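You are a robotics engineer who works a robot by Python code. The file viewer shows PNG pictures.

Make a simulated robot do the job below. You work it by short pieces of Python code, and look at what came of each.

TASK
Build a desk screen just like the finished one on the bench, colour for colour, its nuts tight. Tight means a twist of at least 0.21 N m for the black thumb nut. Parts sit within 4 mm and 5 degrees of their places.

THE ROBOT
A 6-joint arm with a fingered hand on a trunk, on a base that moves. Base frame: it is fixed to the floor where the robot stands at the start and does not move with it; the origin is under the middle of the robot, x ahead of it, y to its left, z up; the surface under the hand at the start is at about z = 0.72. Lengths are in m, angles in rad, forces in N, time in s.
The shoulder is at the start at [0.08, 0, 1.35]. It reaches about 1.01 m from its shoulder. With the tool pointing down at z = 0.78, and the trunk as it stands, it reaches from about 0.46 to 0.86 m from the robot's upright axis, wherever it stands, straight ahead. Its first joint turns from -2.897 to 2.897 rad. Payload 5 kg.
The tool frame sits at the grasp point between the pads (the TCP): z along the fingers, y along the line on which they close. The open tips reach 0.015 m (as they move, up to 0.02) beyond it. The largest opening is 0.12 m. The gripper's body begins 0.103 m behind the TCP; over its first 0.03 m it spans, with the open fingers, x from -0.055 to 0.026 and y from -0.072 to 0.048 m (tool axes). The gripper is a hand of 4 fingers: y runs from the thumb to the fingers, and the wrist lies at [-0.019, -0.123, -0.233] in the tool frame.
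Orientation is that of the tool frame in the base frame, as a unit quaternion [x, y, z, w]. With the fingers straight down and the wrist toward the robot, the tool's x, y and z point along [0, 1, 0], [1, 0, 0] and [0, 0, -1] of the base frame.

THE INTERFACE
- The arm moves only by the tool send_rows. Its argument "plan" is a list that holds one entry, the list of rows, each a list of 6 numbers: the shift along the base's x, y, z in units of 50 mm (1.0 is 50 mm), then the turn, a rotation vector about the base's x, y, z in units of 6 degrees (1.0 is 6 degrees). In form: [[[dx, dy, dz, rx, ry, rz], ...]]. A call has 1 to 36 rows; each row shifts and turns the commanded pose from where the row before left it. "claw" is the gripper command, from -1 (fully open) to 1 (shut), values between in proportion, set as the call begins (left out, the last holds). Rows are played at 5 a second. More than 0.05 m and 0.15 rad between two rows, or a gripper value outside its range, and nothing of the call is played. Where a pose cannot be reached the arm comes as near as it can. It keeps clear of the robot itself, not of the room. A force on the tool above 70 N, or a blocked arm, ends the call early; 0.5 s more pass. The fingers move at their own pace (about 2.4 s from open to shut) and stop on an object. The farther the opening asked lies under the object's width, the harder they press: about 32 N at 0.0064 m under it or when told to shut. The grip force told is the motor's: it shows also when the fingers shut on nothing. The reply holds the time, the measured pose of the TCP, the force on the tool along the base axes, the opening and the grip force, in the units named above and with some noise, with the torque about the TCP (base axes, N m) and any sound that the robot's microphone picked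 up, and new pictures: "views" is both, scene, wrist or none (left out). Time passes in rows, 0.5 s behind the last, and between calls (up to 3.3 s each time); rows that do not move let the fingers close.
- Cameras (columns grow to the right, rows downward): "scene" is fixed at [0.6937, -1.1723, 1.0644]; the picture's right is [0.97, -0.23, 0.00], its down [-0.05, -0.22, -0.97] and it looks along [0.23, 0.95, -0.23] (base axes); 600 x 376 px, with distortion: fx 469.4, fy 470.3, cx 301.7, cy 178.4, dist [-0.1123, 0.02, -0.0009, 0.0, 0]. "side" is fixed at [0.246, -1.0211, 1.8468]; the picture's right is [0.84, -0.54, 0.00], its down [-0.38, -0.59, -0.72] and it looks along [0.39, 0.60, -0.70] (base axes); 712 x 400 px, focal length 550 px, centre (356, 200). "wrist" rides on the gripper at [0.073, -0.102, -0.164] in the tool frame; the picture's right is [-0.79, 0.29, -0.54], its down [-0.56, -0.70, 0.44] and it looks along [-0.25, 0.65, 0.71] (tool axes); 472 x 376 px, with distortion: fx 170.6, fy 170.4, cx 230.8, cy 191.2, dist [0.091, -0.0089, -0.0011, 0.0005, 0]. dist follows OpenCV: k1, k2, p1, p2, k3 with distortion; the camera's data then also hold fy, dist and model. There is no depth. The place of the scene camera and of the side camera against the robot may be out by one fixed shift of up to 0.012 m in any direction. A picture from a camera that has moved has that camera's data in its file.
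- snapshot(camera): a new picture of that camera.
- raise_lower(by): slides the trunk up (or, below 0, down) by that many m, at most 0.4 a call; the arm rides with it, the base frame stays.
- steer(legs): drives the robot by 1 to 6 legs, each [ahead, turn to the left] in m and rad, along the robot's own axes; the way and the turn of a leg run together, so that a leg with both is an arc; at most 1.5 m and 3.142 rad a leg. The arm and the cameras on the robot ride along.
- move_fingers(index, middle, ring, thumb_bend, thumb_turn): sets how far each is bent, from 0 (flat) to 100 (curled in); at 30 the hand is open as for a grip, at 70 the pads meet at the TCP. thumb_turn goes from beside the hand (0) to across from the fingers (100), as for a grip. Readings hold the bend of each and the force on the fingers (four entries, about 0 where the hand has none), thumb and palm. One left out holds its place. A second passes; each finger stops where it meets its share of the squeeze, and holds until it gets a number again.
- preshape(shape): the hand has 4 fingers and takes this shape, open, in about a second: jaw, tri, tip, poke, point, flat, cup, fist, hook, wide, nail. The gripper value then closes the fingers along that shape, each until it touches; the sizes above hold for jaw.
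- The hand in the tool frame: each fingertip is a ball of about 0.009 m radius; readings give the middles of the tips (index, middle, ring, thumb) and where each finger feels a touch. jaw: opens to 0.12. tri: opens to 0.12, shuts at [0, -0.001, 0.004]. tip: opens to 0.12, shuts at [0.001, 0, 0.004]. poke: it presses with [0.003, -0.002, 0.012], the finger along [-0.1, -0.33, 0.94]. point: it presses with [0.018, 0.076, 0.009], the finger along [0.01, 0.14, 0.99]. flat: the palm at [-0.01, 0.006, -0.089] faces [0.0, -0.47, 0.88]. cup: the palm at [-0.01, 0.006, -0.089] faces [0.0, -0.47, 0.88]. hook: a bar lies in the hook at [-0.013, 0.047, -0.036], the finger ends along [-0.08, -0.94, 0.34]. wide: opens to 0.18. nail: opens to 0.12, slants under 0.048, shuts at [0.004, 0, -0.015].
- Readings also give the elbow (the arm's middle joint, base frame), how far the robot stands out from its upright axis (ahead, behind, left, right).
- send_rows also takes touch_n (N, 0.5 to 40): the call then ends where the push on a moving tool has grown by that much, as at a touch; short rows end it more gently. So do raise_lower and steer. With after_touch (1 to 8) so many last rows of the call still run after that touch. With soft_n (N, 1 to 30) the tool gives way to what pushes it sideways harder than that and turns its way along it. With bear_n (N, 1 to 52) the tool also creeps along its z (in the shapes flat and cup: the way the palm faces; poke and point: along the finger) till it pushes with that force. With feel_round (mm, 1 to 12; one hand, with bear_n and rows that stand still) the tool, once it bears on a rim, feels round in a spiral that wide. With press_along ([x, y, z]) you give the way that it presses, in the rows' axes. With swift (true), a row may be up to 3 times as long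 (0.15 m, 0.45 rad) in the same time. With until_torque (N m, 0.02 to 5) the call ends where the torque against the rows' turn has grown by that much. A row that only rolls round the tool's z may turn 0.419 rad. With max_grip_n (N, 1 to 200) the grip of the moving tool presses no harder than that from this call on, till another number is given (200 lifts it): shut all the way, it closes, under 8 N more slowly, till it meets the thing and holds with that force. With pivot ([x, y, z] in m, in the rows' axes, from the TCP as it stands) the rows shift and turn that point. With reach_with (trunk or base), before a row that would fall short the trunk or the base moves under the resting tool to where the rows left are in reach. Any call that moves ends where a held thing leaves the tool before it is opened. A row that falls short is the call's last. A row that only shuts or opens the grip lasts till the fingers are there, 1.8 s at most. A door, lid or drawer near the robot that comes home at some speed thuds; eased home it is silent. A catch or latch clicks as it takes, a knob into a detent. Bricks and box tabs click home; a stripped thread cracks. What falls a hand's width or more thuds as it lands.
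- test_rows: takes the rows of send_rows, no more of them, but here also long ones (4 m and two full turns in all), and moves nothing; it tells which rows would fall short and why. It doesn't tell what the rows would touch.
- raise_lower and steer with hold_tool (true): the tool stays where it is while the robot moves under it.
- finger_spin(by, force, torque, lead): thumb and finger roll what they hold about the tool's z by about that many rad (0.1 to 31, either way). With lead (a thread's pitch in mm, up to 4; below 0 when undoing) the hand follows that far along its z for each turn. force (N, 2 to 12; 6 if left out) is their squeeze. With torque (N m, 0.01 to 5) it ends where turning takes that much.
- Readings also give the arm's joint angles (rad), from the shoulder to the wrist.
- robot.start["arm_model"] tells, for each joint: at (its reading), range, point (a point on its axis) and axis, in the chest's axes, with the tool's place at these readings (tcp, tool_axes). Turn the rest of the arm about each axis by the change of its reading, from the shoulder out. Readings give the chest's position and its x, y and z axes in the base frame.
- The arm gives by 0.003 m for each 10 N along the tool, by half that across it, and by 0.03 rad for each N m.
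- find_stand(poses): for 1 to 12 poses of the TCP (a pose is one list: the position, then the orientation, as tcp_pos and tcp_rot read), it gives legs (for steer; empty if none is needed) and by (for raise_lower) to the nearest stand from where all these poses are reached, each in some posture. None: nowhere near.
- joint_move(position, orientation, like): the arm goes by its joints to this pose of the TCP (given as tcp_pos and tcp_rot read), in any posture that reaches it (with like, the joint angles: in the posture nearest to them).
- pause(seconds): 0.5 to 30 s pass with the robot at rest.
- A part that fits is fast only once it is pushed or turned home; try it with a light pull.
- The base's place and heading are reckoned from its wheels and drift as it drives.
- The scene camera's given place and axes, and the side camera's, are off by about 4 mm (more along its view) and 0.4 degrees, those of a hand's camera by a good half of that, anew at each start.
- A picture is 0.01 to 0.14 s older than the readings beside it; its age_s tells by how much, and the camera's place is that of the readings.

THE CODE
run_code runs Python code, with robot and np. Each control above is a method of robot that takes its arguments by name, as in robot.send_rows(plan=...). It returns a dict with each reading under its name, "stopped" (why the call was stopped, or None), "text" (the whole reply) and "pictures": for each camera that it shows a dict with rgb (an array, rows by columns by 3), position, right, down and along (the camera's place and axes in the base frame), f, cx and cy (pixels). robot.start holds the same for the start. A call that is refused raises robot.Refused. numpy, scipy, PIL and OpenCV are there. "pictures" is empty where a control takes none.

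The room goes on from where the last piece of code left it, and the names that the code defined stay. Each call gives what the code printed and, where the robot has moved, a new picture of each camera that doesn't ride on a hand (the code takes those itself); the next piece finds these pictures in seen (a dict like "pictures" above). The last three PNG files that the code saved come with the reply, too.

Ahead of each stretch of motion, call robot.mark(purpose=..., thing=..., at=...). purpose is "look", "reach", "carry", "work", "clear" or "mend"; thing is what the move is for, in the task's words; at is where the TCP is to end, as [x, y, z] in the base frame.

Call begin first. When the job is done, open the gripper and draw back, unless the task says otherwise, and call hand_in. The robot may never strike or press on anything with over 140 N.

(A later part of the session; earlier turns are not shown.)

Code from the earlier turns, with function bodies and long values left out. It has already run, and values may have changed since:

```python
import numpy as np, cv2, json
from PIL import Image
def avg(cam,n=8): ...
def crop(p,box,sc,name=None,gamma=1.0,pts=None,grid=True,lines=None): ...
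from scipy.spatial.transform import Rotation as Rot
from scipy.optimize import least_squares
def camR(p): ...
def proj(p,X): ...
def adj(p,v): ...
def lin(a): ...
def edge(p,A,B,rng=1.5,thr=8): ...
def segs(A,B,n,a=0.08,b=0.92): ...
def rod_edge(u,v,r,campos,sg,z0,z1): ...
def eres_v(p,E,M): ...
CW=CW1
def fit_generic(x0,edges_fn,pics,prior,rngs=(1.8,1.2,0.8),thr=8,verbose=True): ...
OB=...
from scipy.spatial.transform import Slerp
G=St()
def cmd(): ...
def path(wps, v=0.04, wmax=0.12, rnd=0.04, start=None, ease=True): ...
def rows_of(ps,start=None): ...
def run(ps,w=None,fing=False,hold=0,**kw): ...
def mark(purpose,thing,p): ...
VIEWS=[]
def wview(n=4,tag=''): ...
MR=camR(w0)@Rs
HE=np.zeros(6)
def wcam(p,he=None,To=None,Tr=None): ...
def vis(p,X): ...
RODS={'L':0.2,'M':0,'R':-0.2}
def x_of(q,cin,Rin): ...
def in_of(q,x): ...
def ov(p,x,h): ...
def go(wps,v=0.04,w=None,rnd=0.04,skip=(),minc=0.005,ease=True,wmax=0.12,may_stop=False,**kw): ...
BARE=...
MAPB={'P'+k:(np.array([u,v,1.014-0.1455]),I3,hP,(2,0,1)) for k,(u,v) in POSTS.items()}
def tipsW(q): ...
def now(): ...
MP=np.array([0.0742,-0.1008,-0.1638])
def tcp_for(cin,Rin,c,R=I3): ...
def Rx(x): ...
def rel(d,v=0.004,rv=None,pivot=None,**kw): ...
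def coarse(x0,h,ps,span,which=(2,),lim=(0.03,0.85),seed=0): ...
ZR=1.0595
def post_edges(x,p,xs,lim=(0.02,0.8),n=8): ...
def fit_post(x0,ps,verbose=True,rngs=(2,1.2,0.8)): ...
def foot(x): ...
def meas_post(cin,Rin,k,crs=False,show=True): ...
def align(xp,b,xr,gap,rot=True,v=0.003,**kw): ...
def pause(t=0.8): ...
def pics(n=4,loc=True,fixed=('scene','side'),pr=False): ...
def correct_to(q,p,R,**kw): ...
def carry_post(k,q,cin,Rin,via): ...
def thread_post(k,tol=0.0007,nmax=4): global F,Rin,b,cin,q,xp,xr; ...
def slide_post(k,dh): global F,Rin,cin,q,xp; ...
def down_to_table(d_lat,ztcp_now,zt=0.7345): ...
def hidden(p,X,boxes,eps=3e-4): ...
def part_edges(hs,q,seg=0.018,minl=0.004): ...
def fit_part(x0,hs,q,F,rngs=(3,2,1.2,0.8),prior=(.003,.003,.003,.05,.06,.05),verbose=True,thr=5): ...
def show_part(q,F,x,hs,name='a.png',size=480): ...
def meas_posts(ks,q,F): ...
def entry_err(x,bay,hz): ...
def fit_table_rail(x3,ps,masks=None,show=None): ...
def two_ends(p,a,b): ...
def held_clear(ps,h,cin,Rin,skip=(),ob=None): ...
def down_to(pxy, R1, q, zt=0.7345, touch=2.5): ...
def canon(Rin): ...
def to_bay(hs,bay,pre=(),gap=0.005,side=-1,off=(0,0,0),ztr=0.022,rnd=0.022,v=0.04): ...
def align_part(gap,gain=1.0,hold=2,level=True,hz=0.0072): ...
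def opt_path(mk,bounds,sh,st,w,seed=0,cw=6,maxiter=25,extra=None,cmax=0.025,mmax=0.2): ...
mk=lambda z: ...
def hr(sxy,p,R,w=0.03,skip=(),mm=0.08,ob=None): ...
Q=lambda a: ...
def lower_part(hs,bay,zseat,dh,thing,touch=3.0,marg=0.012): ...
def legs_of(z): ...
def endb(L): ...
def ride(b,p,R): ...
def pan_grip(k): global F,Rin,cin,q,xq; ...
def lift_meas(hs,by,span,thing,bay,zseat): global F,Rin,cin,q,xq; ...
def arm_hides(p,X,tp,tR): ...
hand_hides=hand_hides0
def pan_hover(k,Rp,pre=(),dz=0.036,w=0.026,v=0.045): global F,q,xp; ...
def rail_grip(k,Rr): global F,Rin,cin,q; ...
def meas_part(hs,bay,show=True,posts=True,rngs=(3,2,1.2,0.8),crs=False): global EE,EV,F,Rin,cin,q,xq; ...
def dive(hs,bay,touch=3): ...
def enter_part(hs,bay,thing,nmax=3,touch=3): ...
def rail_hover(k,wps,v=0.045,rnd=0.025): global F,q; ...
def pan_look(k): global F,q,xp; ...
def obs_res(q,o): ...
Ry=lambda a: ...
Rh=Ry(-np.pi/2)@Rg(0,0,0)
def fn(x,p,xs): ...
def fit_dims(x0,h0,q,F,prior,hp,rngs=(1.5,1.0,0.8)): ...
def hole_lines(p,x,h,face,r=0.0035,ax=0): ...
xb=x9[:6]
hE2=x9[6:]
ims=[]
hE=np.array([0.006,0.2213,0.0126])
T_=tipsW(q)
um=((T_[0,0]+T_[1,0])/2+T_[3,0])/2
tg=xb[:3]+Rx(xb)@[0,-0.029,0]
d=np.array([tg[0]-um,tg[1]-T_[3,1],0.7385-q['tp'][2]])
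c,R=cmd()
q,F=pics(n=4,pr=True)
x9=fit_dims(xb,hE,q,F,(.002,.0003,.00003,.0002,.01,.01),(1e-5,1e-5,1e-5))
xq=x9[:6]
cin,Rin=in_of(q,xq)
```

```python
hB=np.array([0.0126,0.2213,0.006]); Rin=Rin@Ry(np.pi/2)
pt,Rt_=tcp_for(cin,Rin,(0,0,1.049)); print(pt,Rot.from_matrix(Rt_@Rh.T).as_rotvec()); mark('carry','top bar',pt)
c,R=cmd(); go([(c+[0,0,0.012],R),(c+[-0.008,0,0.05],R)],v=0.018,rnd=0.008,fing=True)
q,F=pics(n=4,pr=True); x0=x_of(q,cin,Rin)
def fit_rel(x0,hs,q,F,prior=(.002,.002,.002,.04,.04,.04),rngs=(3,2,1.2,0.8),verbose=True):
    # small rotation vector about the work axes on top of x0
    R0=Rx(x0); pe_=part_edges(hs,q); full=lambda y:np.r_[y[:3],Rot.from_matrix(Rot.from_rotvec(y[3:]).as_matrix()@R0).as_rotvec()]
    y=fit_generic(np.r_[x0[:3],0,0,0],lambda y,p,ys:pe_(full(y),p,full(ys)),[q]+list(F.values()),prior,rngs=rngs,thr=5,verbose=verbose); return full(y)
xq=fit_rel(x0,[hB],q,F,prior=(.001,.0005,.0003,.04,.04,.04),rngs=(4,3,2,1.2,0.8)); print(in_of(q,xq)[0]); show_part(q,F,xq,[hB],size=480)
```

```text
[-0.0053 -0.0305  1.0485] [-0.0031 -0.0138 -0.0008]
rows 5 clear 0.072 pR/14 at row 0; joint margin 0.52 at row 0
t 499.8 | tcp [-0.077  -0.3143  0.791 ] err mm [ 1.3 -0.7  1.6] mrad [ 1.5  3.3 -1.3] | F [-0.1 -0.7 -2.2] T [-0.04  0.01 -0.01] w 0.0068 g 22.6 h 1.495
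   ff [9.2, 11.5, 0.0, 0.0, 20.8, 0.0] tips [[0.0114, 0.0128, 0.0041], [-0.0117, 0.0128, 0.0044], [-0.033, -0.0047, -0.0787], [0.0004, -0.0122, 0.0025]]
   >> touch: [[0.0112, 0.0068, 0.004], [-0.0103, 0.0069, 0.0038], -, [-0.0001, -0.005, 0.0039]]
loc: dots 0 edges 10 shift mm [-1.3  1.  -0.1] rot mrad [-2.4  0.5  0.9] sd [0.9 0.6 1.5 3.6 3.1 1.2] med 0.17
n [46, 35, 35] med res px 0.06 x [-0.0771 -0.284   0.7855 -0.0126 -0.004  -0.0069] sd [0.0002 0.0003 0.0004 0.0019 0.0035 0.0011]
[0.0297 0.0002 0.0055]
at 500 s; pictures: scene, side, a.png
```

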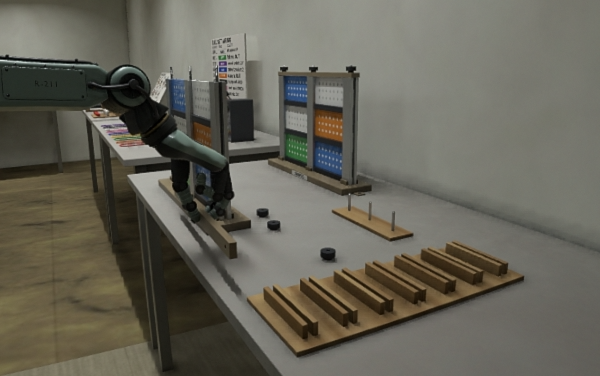

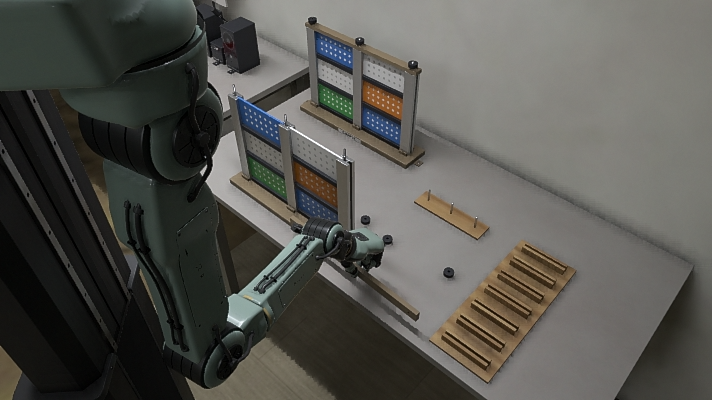

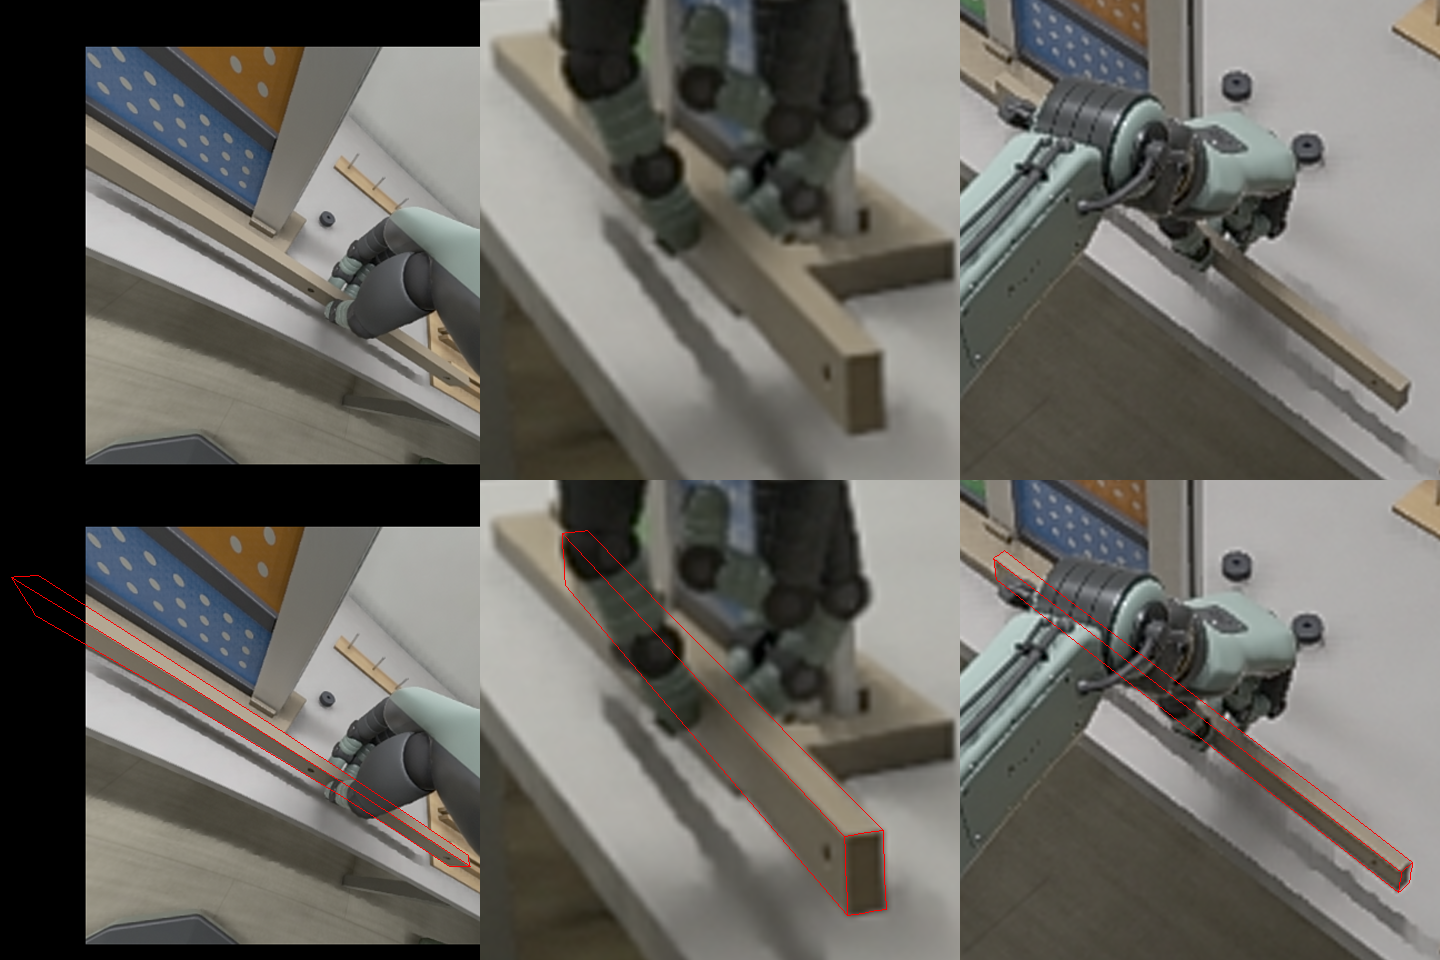

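```python
cin[0]=0.030
pt,Rt_=tcp_for(cin,Rin,(0,0,ZR+0.006+0.012),Rot.from_rotvec([0.012,0,0]).as_matrix()); print(pt)
c,R=cmd(); sl=Slerp([0,1],Rot.from_matrix([R,Rt_]))
wpc=[(np.array([-0.10,-0.26,0.89]),sl(0.13).as_matrix()),(np.array([-0.09,-0.07,1.06]),sl(0.85).as_matrix()),(np.array([-0.045,pt[1],1.09]),Rt_),(pt+[0,0,0.008],Rt_),(pt,Rt_)]
psc=path(wpc,v=0.032,wmax=0.1,rnd=0.02); print(held_clear(psc,hB,cin,Rin)); print(robot.test_rows(plan=[rows_of(psc)])['text'].split('\n')[0])
go(wpc,v=0.032,wmax=0.1,rnd=0.02,hold=1,fing=True)
q,F=pics(n=6,pr=True); x0=x_of(q,cin,Rin)
x1,_=coarse(x0,hB,[q]+list(F.values()),[0.002,0.001,0.002,0.05,0.04,0.04],which=(1,),lim=(0.03,0.97))
xq=fit_rel(x1,[hB],q,F,prior=(.002,.001,.002,.04,.04,.04),rngs=(2,1.2,0.8)); print(xq,in_of(q,xq)[0]); show_part(q,F,xq,[hB],size=480)
crop(q,(0,0,472,376),3,'b.png',gamma=0.7)
```

```text
[-0.0053 -0.03    1.0767]
(0.0158, 'rodM', 20)
every row is in reach
rows 21 clear 0.024 pM/17 at row 20; joint margin 0.32 at row 20
t 504.4 | tcp [-0.0063 -0.0278  1.0756] err mm [-1.   2.2 -1.1] mrad [-5.4  3.2  4.1] | F [ 0.   0.5 -1.7] T [-0.03  0.03 -0.03] w 0.0072 g 21.9 h 1.495
   ff [9.2, 11.3, 0.0, 0.1, 22.1, 0.1] tips [[0.0114, 0.0128, 0.0041], [-0.0122, 0.0117, 0.0042], [-0.033, -0.0047, -0.0787], [0.0, -0.0123, 0.0047]]
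   >> touch: [[0.0108, 0.0063, 0.0036], [-0.0115, 0.0058, 0.0045], -, [-0.0005, -0.0055, 0.0037]]
loc: dots 0 edges 0 shift mm [0. 0. 0.] rot mrad [0. 0. 0.] sd [1.5 1.5 1.5 3.  3.  3. ] med 0.0
n [49, 38, 61] med res px 0.14 x [ 0.0005  0.0029  1.0763  0.0002  0.0342 -0.0004] sd [0.0001 0.0004 0.0001 0.0005 0.0048 0.0006]
[ 0.0005  0.0029  1.0763  0.0177  0.007  -0.0125] [0.0306 0.0005 0.0069]
at 504 s; pictures: scene, side, a.png, b.png
```

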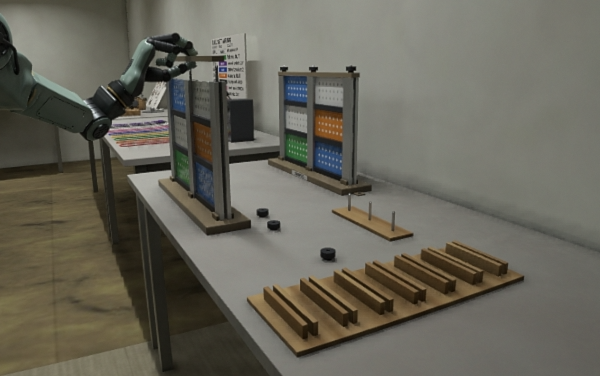

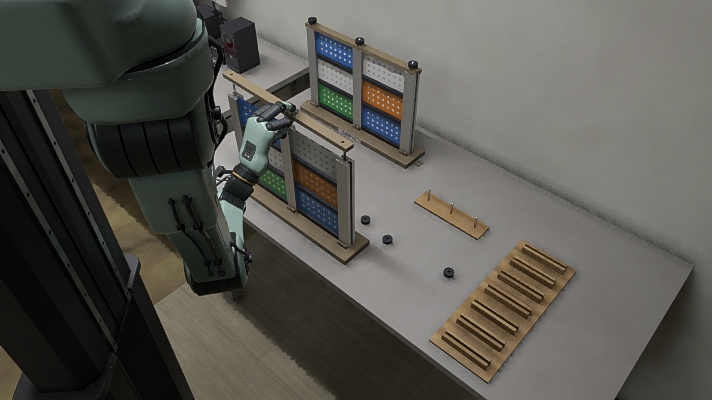

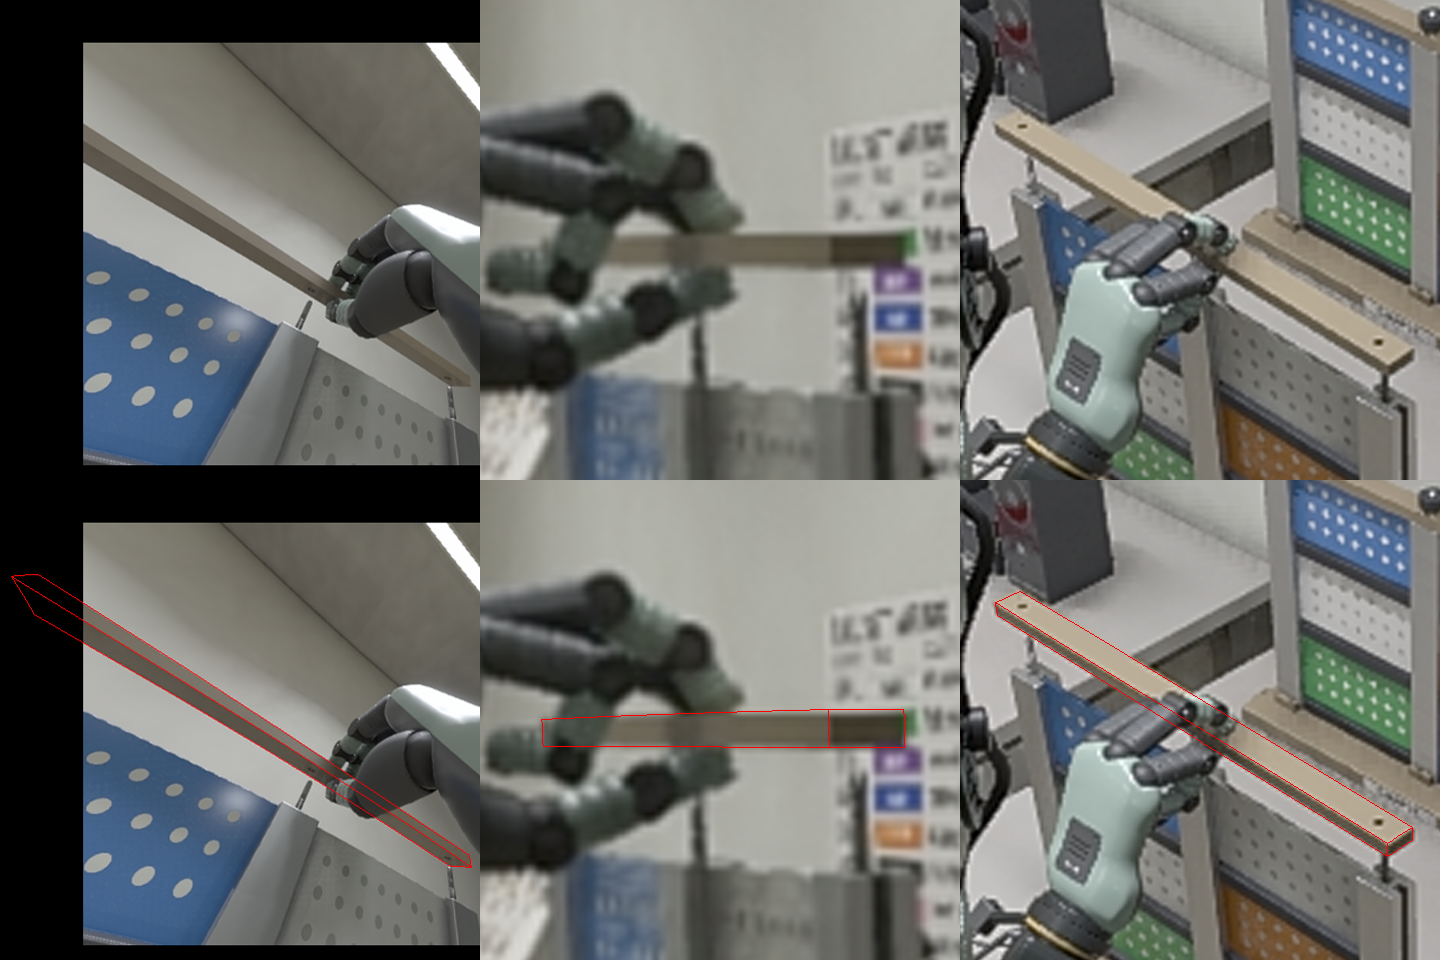

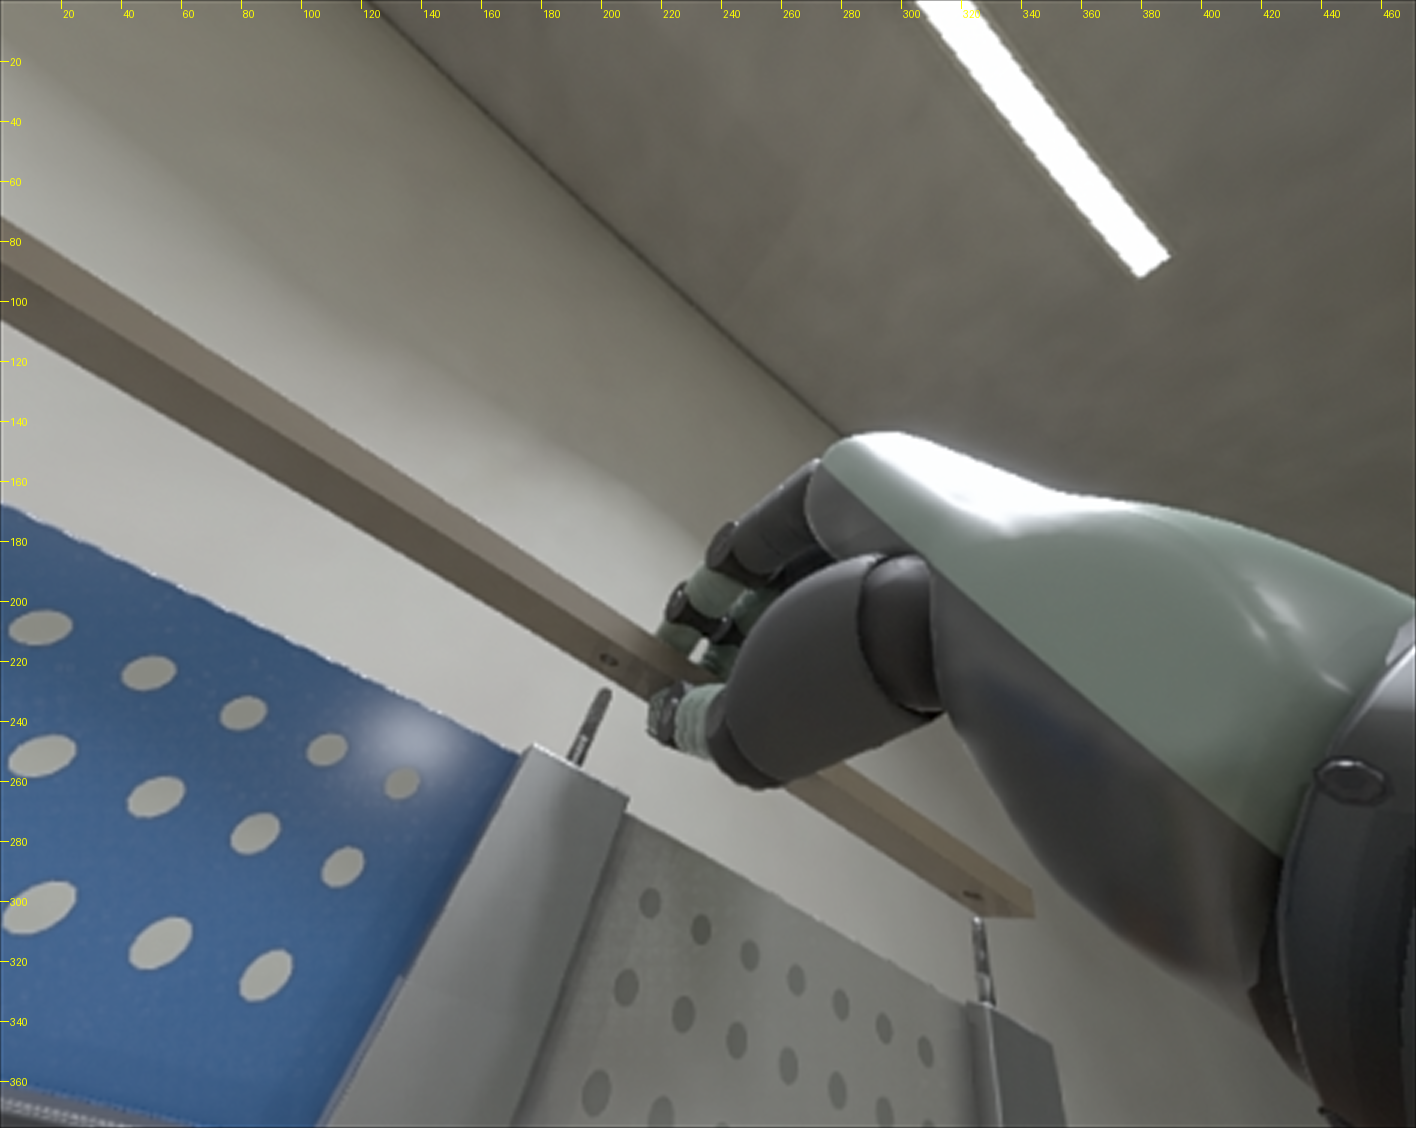

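```python
VIEWS.pop()
def rod_lines(p,k,u=0,dv=0,r=0.003,z0=1.03,z1=None):
    z1=z1 or ZR; L=[]
    for sg in(-1,1):
        a,b=rod_edge(u,RODS[k]+dv,r,p['position'],sg,z0,z1); L.append([tuple(x) for x in proj(p,np.array([a,b]))])
    th=np.linspace(0,2*np.pi,20); L.append([tuple(x) for x in proj(p,np.c_[u+r*np.cos(th),RODS[k]+dv+r*np.sin(th),np.full(20,z1)])])
    return L
def show_bar(q,F,x,name='a.png',sz=288,zc=None):
    ims=[]
    for p,k,s,face in((q,'M',20,-1),(q,'R',16,-1),(F['side'],'L',12,1),(F['side'],'R',12,1),(F['scene'],'R',14,0)):
        cc=proj(p,[0,RODS[k],zc or (x[2]+ZR)/2-0.003])[0].astype(int)
        Ls=ov(p,x,hB)+(hole_lines(p,x,hB,face,ax=2) if face else [])+rod_lines(p,k)
        ims.append(np.concatenate([np.array(crop(p,(cc[0]-s,cc[1]-s,cc[0]+s,cc[1]+s),sz/2/s,gamma=0.65,lines=l,grid=False).resize((sz,sz))) for l in(None,Ls)]))
    Image.fromarray(np.concatenate(ims,1)).save(name)
show_bar(q,F,xq,sz=340)
```

```text
at 504 s; pictures: a.png
```

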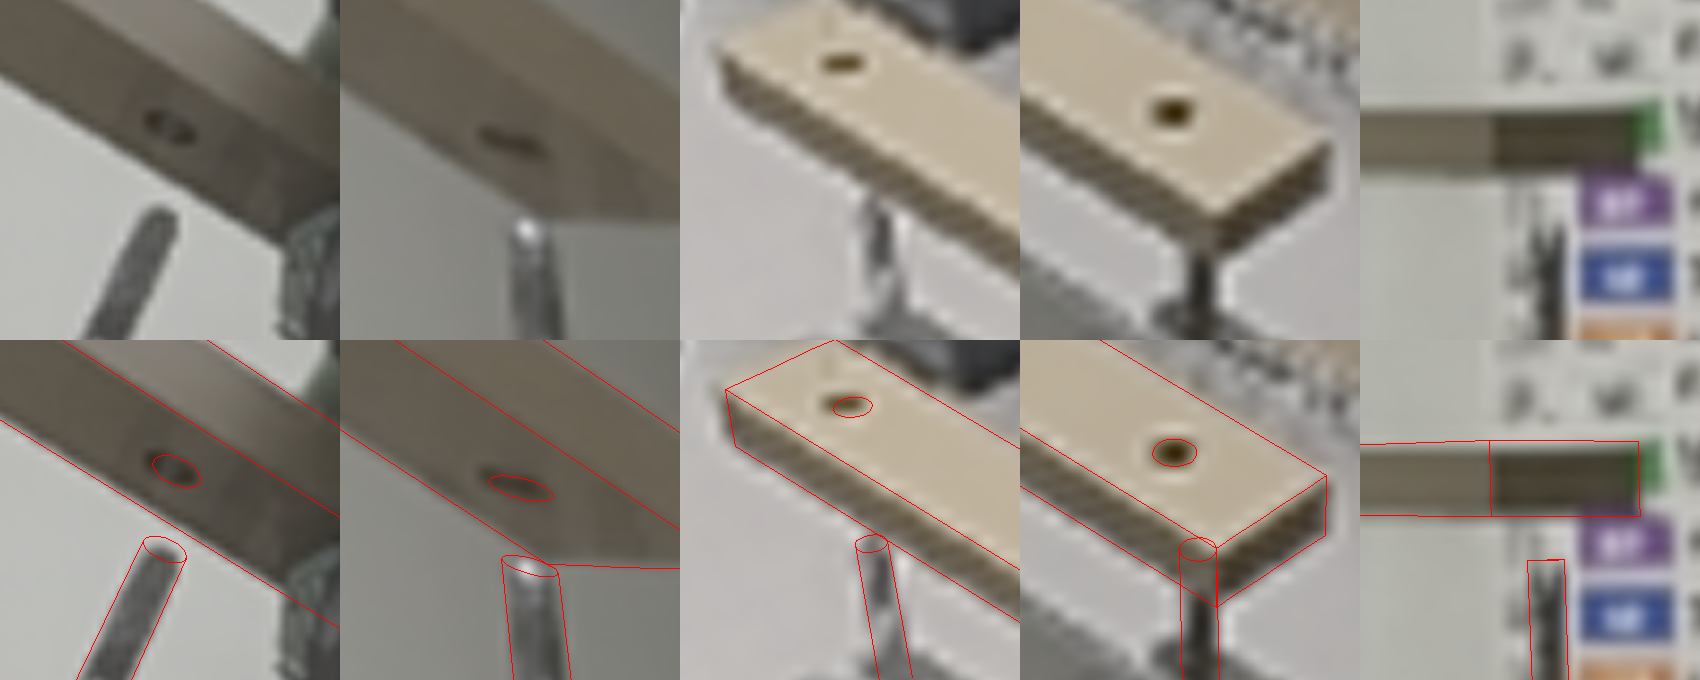

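```python
def hole_px(p,X,R,srch=2.5):
    im=lin(p['rgb']).mean(2); c=proj(p,[X,X+0.001*R[:,0],X+0.001*R[:,1]]); J=(c[1:]-c[0]).T/0.001; c=c[0]
    rr=int(np.abs(J).sum(1).max()*0.011)+2; x0,y0=np.round(c).astype(int)
    if not(rr<x0<im.shape[1]-rr-1 and rr<y0<im.shape[0]-rr-1): return None
    xs,ys=np.meshgrid(np.arange(x0-rr,x0+rr+1),np.arange(y0-rr,y0+rr+1)); d=np.c_[xs.ravel()-c[0],ys.ravel()-c[1]]; pl=d@np.linalg.inv(J).T
    m=(np.abs(pl[:,0])<0.008)&(np.abs(pl[:,1])<0.011); d=d[m]; val=im[ys.ravel()[m],xs.ravel()[m]]
    if m.sum()<10: return None
    Si=np.linalg.inv(J@J.T*(0.0035/2)**2+np.eye(2)*0.4)
    def f(x,ret=False):
        dd=d-x; g=np.exp(-0.5*np.einsum('ij,jk,ik->i',dd,Si,dd)); A=np.c_[g,np.ones(len(g)),d]
        co=np.linalg.lstsq(A,val,rcond=None)[0]; r=(A@co-val)/val.mean()
        return (co,r) if ret else r
    sx=least_squares(f,np.zeros(2),max_nfev=25).x; co,r=f(sx,True)
    if np.abs(sx).max()>srch or co[0]>-0.12*co[1]: return None
    return c+sx
RR=[0.0027]; RODP={k:np.array([0.,RODS[k]]) for k in RODS}
def bar_fit(q0,F,x0,free_dims=False,rngs=(2,1.2,0.8),holes=True,pr=True):
    global hB
    cams=[q0]+list(F.values()); R0=Rx(x0)
    def unpack(y):
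        x=np.r_[y[:3],Rot.from_matrix(Rot.from_rotvec(y[3:6]).as_matrix()@R0).as_rotvec()]
        return x,y[6:9],[adj(q0,y[9:15])]+cams[1:],{k:y[15+2*i:17+2*i] for i,k in enumerate('LMR')},y[21]
    y0=np.r_[x0[:3],0,0,0,hB,np.zeros(6),[a for k in'LMR' for a in(0,RODS[k])],RR[0]]; y=y0.copy()
    pri=np.r_[.002,.002,.002,.04,.04,.04,[0.0007 if free_dims else 1e-5]*3,[.0012]*3,[.002]*3,[0.0004]*6,0.0004 if free_dims else 1e-5]
    for rng in rngs:
        x,h,ps,rp,rr=unpack(y); obs=[]; R=Rx(x); zb={k:(x[:3]+R@[0,RODS[k],-h[2]])[2] for k in'LMR'}
        for i,p in enumerate(ps):
            E=part_edges([h],dict(ps[0]),seg=0.022)(x,p,x); Eu=((E-x[:3])@R)/h; ms=[edge(p,a,b,rng,5) for a,b in E]; ok=[m is not None for m in ms]
            if any(ok): obs.append(('bar',i,Eu[ok],np.array([m[0] for m in ms if m])))
            for k in'LMR':
                for sg in(-1,1):
                    zs=np.linspace(1.032,1.056,5)
                    for z0,z1 in zip(zs[:-1],zs[1:]):
                        a,b=rod_edge(*rp[k],rr,p['position'],sg,z0,z1); m=np.array([a,b])
                        if not vis(p,m).all() or hidden(p,m,[(x[:3],R,h+0.0008)]+[v[:3] for v in MAPB.values()]).any() or hand_hides(p,m,q0['tp'],q0['tR']).any() or (i==1 and k=='R'): continue
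                        mm=edge(p,a,b,min(rng,1.5 if i==0 else 0.8),5)
                        if mm: obs.append(('rod',i,(k,sg,z0,z1),mm[0]))
                if holes and i!=1 and zb[k]>ZR+(0.0035 if i==0 else -0.006):
                    face=-1 if i==0 else 1; X=x[:3]+R@[0,RODS[k],face*h[2]]
                    if vis(p,X)[0] and not hand_hides(p,X[None],q0['tp'],q0['tR'],grow=0.004)[0]:
                        c=hole_px(p,X,R)
                        if c is not None: obs.append(('hole',i,(k,face),c))
        p=ps[0]; E=[]
        for k in('pM','pR','pL2','pR2'):
            c_,R_,h_=MAPB[k][:3]
            if k in('pM','pR'):
                E+=segs(c_+[-h_[0],-h_[1],h_[2]],c_+[-h_[0],h_[1],h_[2]],2,0.1,0.9)
                for sg in(-1,1): E+=segs(c_+[-h_[0],sg*h_[1],h_[2]-0.09],c_+[-h_[0],sg*h_[1],h_[2]-0.005],3,0,1)
        E=np.array(E); E=E[vis(p,E[:,0])&vis(p,E[:,1])]; ms=[edge(p,a,b,rng,5) for a,b in E]; ok=[m is not None for m in ms]
        if any(ok): obs.append(('map',0,E[ok],np.array([m[0] for m in ms if m])))
        def f(y,split=False):
            x,h,ps,rp,rr=unpack(y); R=Rx(x); r=[]
            for t,i,a,m in obs:
                p=ps[i]
                if t=='bar': r.append(eres_v(p,x[:3]+(a*h)@R.T,m)/0.25)
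                elif t=='map': r.append(eres_v(p,a,m)/1.0)
                elif t=='rod': r.append(eres_v(p,np.array([rod_edge(*rp[a[0]],rr,p['position'],*a[1:])]),m[None])/(0.2 if i==0 else 0.4))
                else: r.append((proj(p,x[:3]+R@[0,RODS[a[0]],a[1]*h[2]])[0]-m)/0.15)
            return r if split else np.concatenate(r+[(y-y0)/pri])
        so=least_squares(f,y,loss='cauchy',x_scale=pri); y=so.x
    x,h,ps,rp,rr=unpack(y); R=Rx(x)
    if free_dims: hB=h.copy(); RR[0]=rr
    def errs(y):
        x,h,ps,rp,rr=unpack(y); R=Rx(x); return np.array([x[:3]+R@[0,RODS[k],-h[2]]-np.r_[rp[k],ZR] for k in'LMR'])
    Er=errs(y); C=np.linalg.pinv((so.jac*pri).T@(so.jac*pri)); Jd=np.array([(errs(y+np.eye(len(y))[j]*pri[j]*1e-3)-Er).ravel()/1e-3 for j in range(len(y))]).T
    sd=np.sqrt(np.diag(Jd@C@Jd.T)).reshape(3,3)
    if pr:
        rs=f(y,True); print('holes',[(o[1],o[2][0],np.round(r*0.15,2).tolist()) for o,r in zip(obs,rs) if o[0]=='hole'],'rod n',[sum(o[0]=='rod' and o[1]==i for o in obs) for i in range(3)],'med',round(np.median(np.abs(so.fun)),2))
        print('dims',h,'rod r %.4f'%rr,'cam',np.round(y[9:15]*1e3,1),'rods',np.round((y[15:21]-y0[15:21])*1e3,1),'rot mrad',np.round(x[3:]*1e3,1))
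        print('hole-rod (du,dv,gap) mm L,M,R',np.round(Er*1e3,1).tolist(),'sd',np.round(sd*1e3,1)[:,:2].tolist())
    qn=ps[0]; qn['tR']=camR(qn).T@MR@Rot.from_rotvec(HE[3:]).as_matrix().T; qn['tp']=qn['position']-qn['tR']@(MP+HE[:3])
    return x,Er,qn
def pics_raw(n=6):
    return wcam(wview(n)),{c:dict(CW[c],rgb=avg(c,4)['rgb']) for c in('scene','side')}
q0,F=pics_raw(8); hB=np.array([0.0126,0.2213,0.0053])
xq,Er,q=bar_fit(q0,F,xq+[0,0.0007,-0.0005,0,0,0],free_dims=True); show_bar(q,F,xq,sz=340); cin,Rin=in_of(q,xq)
```

```text
holes [(0, 'M', [1.37, 0.58]), (0, 'R', [-0.03, -0.11]), (2, 'L', [0.13, -0.01]), (2, 'R', [0.02, 0.04])] rod n [13, 6, 13] med 0.24
dims [0.013  0.2217 0.0057] rod r 0.0027 cam [ 0.3  0.3  1.   6.9 -0.5  1.1] rods [ 0.1 -0.1  0.1  0.   0.5  0.1] rot mrad [22.4 -7.4 -8.6]
hole-rod (du,dv,gap) mm L,M,R [[1.9, 3.8, 16.0], [0.3, 3.8, 11.5], [-1.9, 3.8, 7.0]] sd [[0.5, 0.5], [0.4, 0.4], [0.3, 0.4]]
at 504 s; pictures: a.png
```

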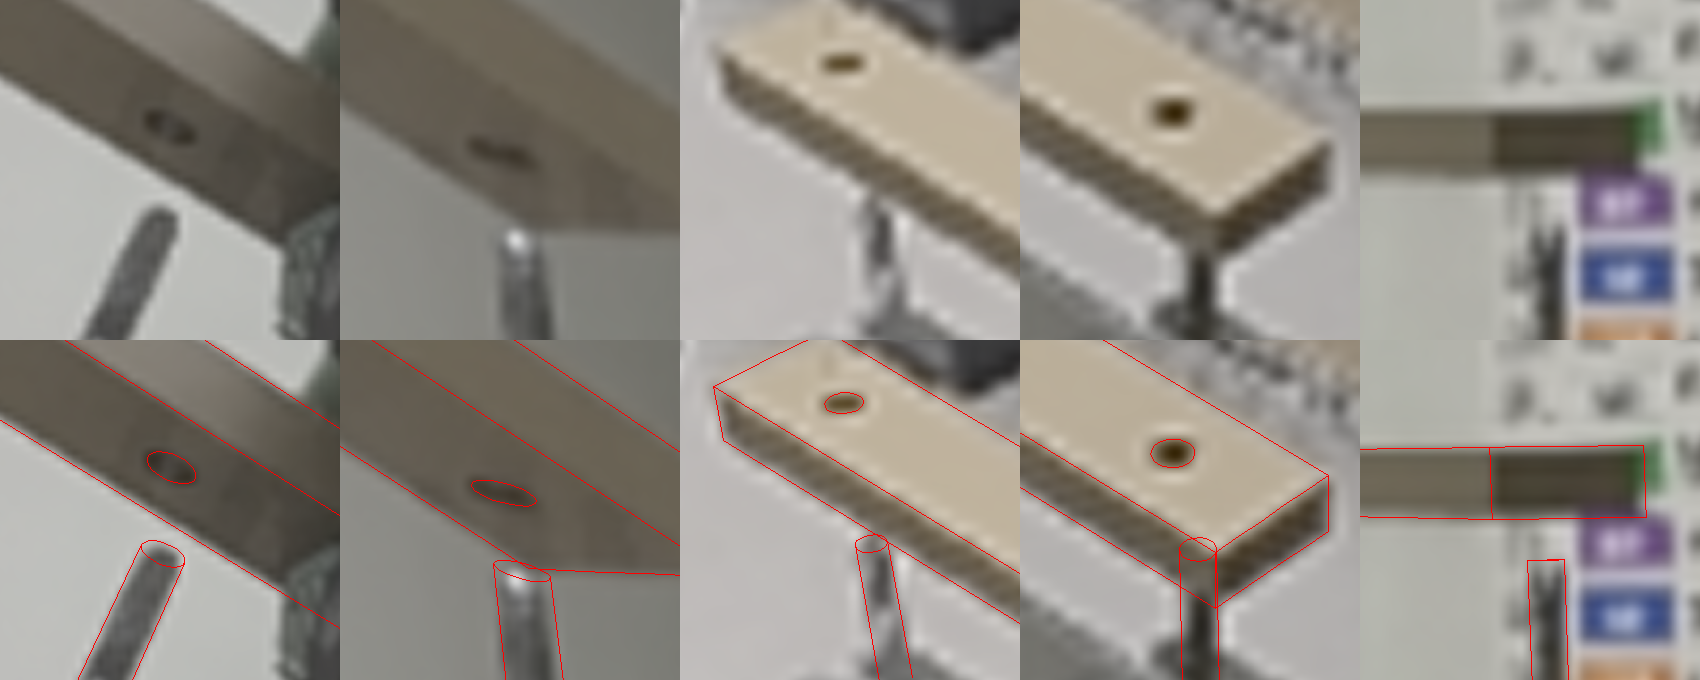

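```python
def bar_meas(show=True,crs=False):
    global q,F,xq,Er,cin,Rin
    q0,F=pics_raw(6); qa=adj(q0,G.camadj); qa['tR']=camR(qa).T@MR@Rot.from_rotvec(HE[3:]).as_matrix().T; qa['tp']=qa['position']-qa['tR']@(MP+HE[:3])
    x0=x_of(qa,cin,Rin)
    x0,_=coarse(x0,hB,[qa]+list(F.values()),[0.0015,0.0003,0.0015,0.04,0.02,0.035],which=(1,),lim=(0.03,0.97))
    xq,Er,q=bar_fit(qa,F,x0); cin,Rin=in_of(q,xq); print('in hand',cin)
    if show: show_bar(q,F,xq,sz=340)
G.camadj=np.r_[q['position']-q0['position'],Rot.from_matrix(camR(q).T@camR(q0)).as_rotvec()]; print(G.camadj)
pv=xq[:3]-q['tp']+G.now[0]
rel([-Er[:,0].mean(),-Er[:,1].mean(),-0.0062],v=0.0025,rv=np.array([-0.006,0,(Er[0,0]-Er[2,0])/0.4]),pivot=pv,wmax=0.01,hold=2,fing=True)
bar_meas()
```

```text
[ 0.0003  0.0003  0.001   0.0069 -0.0005  0.0011]
rows 3 clear 0.021 pM/17 at row 2; joint margin 0.31 at row 2
t 505.5 | tcp [-0.0048 -0.032   1.0695] err mm [ 0.3  1.9 -1.2] mrad [-1.3  6.1  2.9] | F [ 0.4 -0.3 -1.8] T [-0.07  0.03 -0.01] w 0.0072 g 22.2 h 1.495
   ff [9.2, 11.3, 0.0, 0.0, 22.2, 0.0] tips [[0.0114, 0.0128, 0.0041], [-0.0122, 0.0117, 0.0042], [-0.033, -0.0047, -0.0787], [0.0, -0.0123, 0.0047]]
   >> touch: [[0.0112, 0.0059, 0.0039], [-0.0119, 0.0064, 0.0038], -, [0.0001, -0.0051, 0.0044]]
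holes [(0, 'M', [-0.04, -0.18]), (2, 'L', [0.02, -0.02]), (2, 'R', [0.2, 0.0])] rod n [12, 4, 11] med 0.23
dims [0.013  0.2217 0.0057] rod r 0.0027 cam [-0.7  0.8  0.7 -3.5 -0.8 -2.4] rods [ 0.1 -0.1  0.2  0.7  0.2 -0. ] rot mrad [18.4 -4.4 -0.6]
hole-rod (du,dv,gap) mm L,M,R [[1.2, -0.5, 10.3], [1.0, -1.1, 6.6], [0.9, -0.4, 2.9]] sd [[0.5, 0.5], [0.4, 0.2], [0.4, 0.4]]
in hand [0.0307 0.0004 0.0069]
at 506 s; pictures: scene, side, a.png
```

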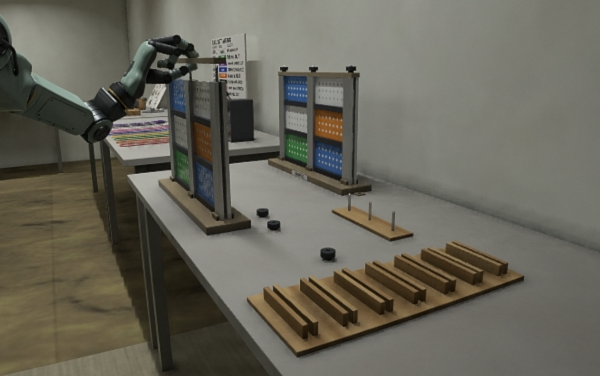

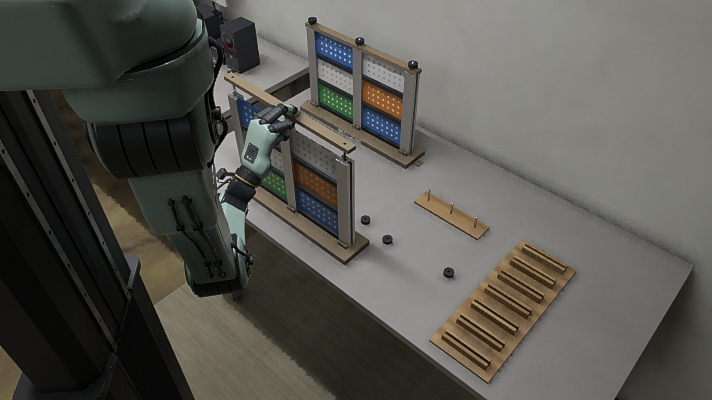

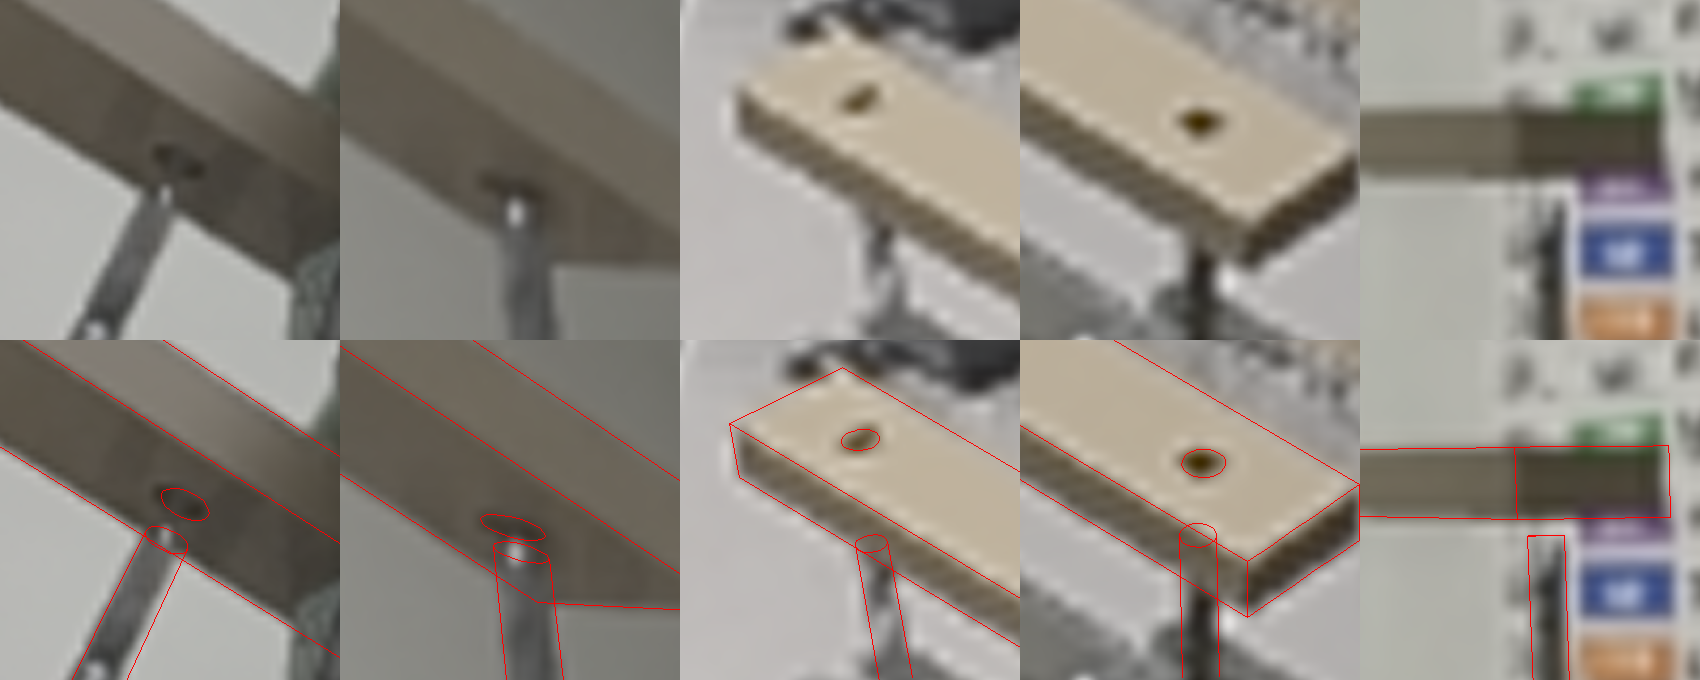

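```python
c,R=cmd(); e=np.array([-0.0009,0.0004,0])
r=run([(c+e+[0,0,-z],R) for z in(0.0005,0.0015,0.003,0.0045,0.006,0.0075,0.009,0.0102)],hold=1,touch_n=2.5,fing=True)
def bar_meas(show=True):
    global q,F,xq,Er,cin,Rin
    q0,F=pics_raw(6); qa=adj(q0,G.camadj); qa['tR']=camR(qa).T@MR@Rot.from_rotvec(HE[3:]).as_matrix().T; qa['tp']=qa['position']-qa['tR']@(MP+HE[:3])
    x0=x_of(qa,cin,Rin)
    x0,_=coarse(x0,hB,[qa]+list(F.values()),[0.0015,0.0003,0.0015,0.04,0.02,0.035],which=(1,),lim=(0.03,0.97))
    xq,Er,q=bar_fit(qa,F,x0); cin,Rin=in_of(q,xq); print('in hand',cin)
    if show: show_bar(q,F,xq,sz=340)
G.camadj=np.array([0,0.0005,0.001,0.004,-0.0007,0])
bar_meas()
```

```text
t 507.5 | tcp [-0.0047 -0.0324  1.0596] err mm [ 1.3  1.  -0.9] mrad [-1.2  5.4  3.4] | F [-0.1 -0.2 -1.2] T [-0.03  0.01 -0.  ] w 0.007 g 22.4 h 1.495
   ff [8.1, 13.4, 0.0, 0.0, 23.1, 0.0] tips [[0.0116, 0.0115, 0.0037], [-0.0097, 0.0113, 0.0041], [-0.033, -0.0047, -0.0787], [0.0015, -0.0129, 0.0039]]
   >> touch: [[0.0111, 0.0062, 0.0041], [-0.0099, 0.0057, 0.0036], -, [0.0013, -0.0057, 0.0041]]
holes [(2, 'R', [0.03, 0.0])] rod n [8, 1, 3] med 0.21
dims [0.013  0.2217 0.0057] rod r 0.0027 cam [-0.3  0.  -0.3 -4.  -0.1 -2.8] rods [ 0.1 -0.   0.  -0.1  0.1  0.1] rot mrad [ -6.8 -11.5   3.2]
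hole-rod (du,dv,gap) mm L,M,R [[-0.0, 0.1, -6.8], [0.6, 0.2, -5.4], [1.2, -0.0, -4.1]] sd [[0.6, 0.5], [0.4, 0.5], [0.4, 0.5]]
in hand [ 0.0324 -0.0007  0.0062]
at 508 s; pictures: scene, side, a.png
```

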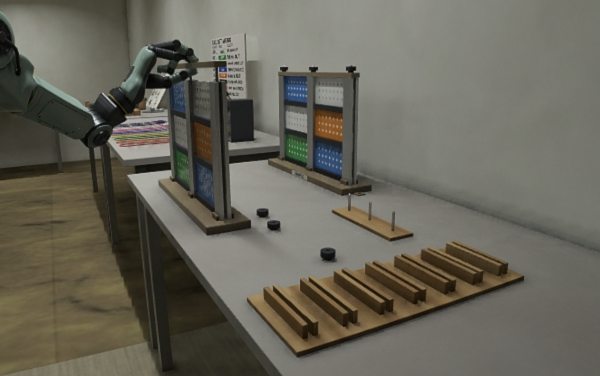

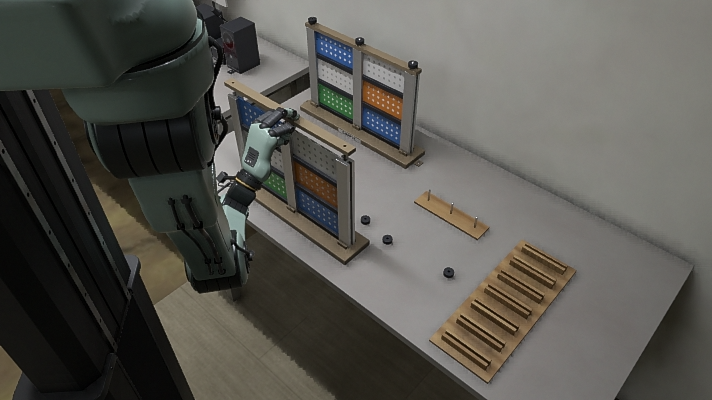

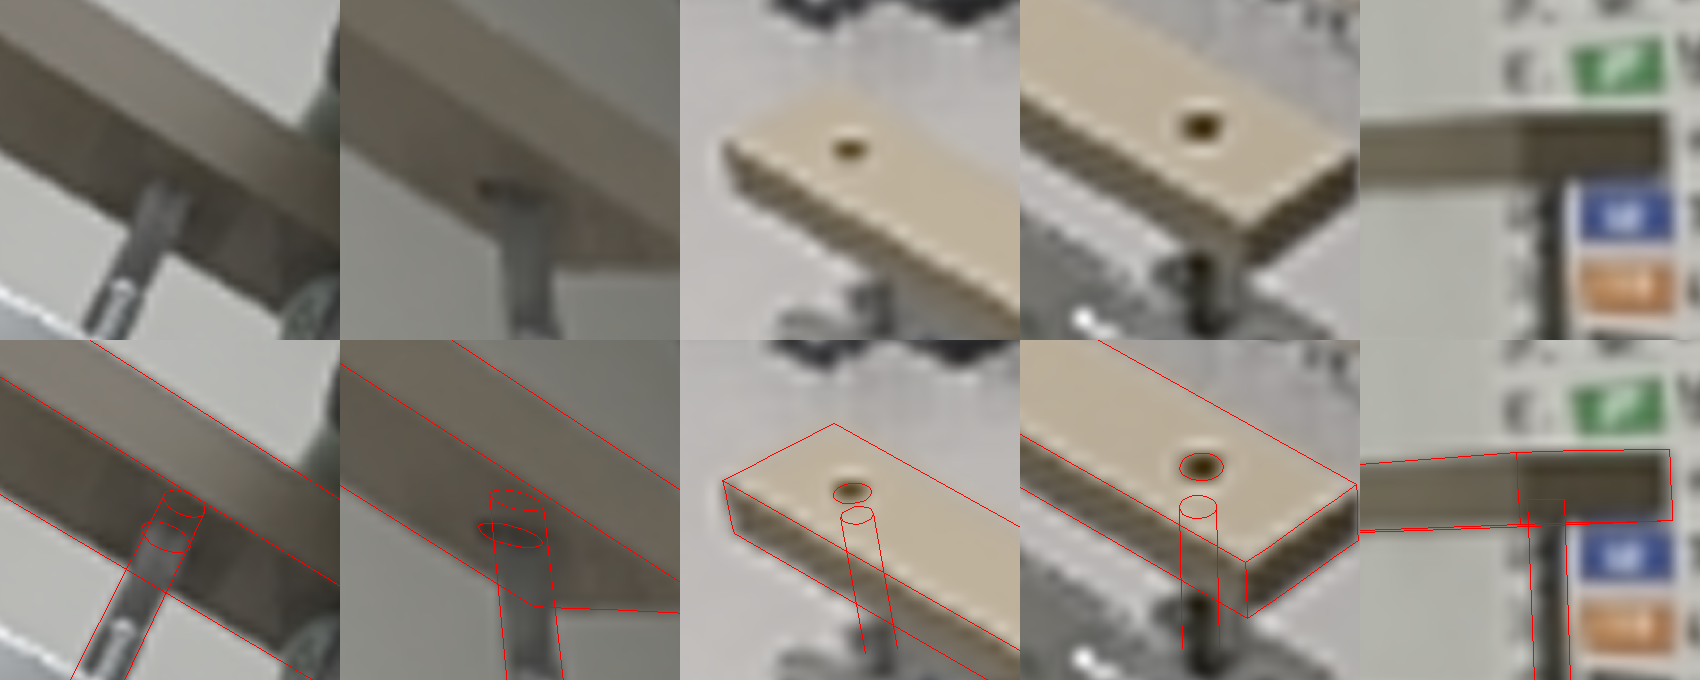

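```python
c,R=cmd(); e=np.array([-0.0005,0,0])
r=run([(c+e+[0,0,-z],R) for z in(0.001,0.003,0.005,0.0065,0.0075)],hold=1,touch_n=2.5,fing=True)
bar_meas()
crop(F['scene'],(150,45,240,100),10,'b.png',gamma=0.7)
```

```text
t 508.9 | tcp [-0.0054 -0.0313  1.0508] err mm [ 1.1  2.1 -2.2] mrad [-1.6  4.5  4.3] | F [-0.5 -0.5 -1.1] T [-0.03  0.02 -0.03] w 0.007 g 22.3 h 1.495
   ff [8.1, 13.3, 0.1, 0.0, 23.1, 0.0] tips [[0.0116, 0.0115, 0.0037], [-0.0097, 0.0113, 0.0041], [-0.033, -0.0047, -0.0787], [0.0015, -0.0129, 0.0039]]
   >> touch: [[0.0114, 0.0053, 0.0042], [-0.0101, 0.006, 0.0048], -, [0.0008, -0.0059, 0.0039]]
holes [] rod n [3, 0, 0] med 0.22
dims [0.013  0.2217 0.0057] rod r 0.0027 cam [-0.   1.  -0.  -1.7 -0.1 -2.9] rods [-0.   0.  -0.  -0.2  0.2  0.1] rot mrad [ -4.8 -11.9   3.4]
hole-rod (du,dv,gap) mm L,M,R [[0.2, 0.7, -14.6], [0.9, 0.9, -13.6], [1.3, 0.5, -12.7]] sd [[0.5, 0.6], [0.4, 0.5], [0.4, 0.5]]
in hand [ 0.0311 -0.0003  0.0068]
at 509 s; pictures: scene, side, a.png, b.png
```

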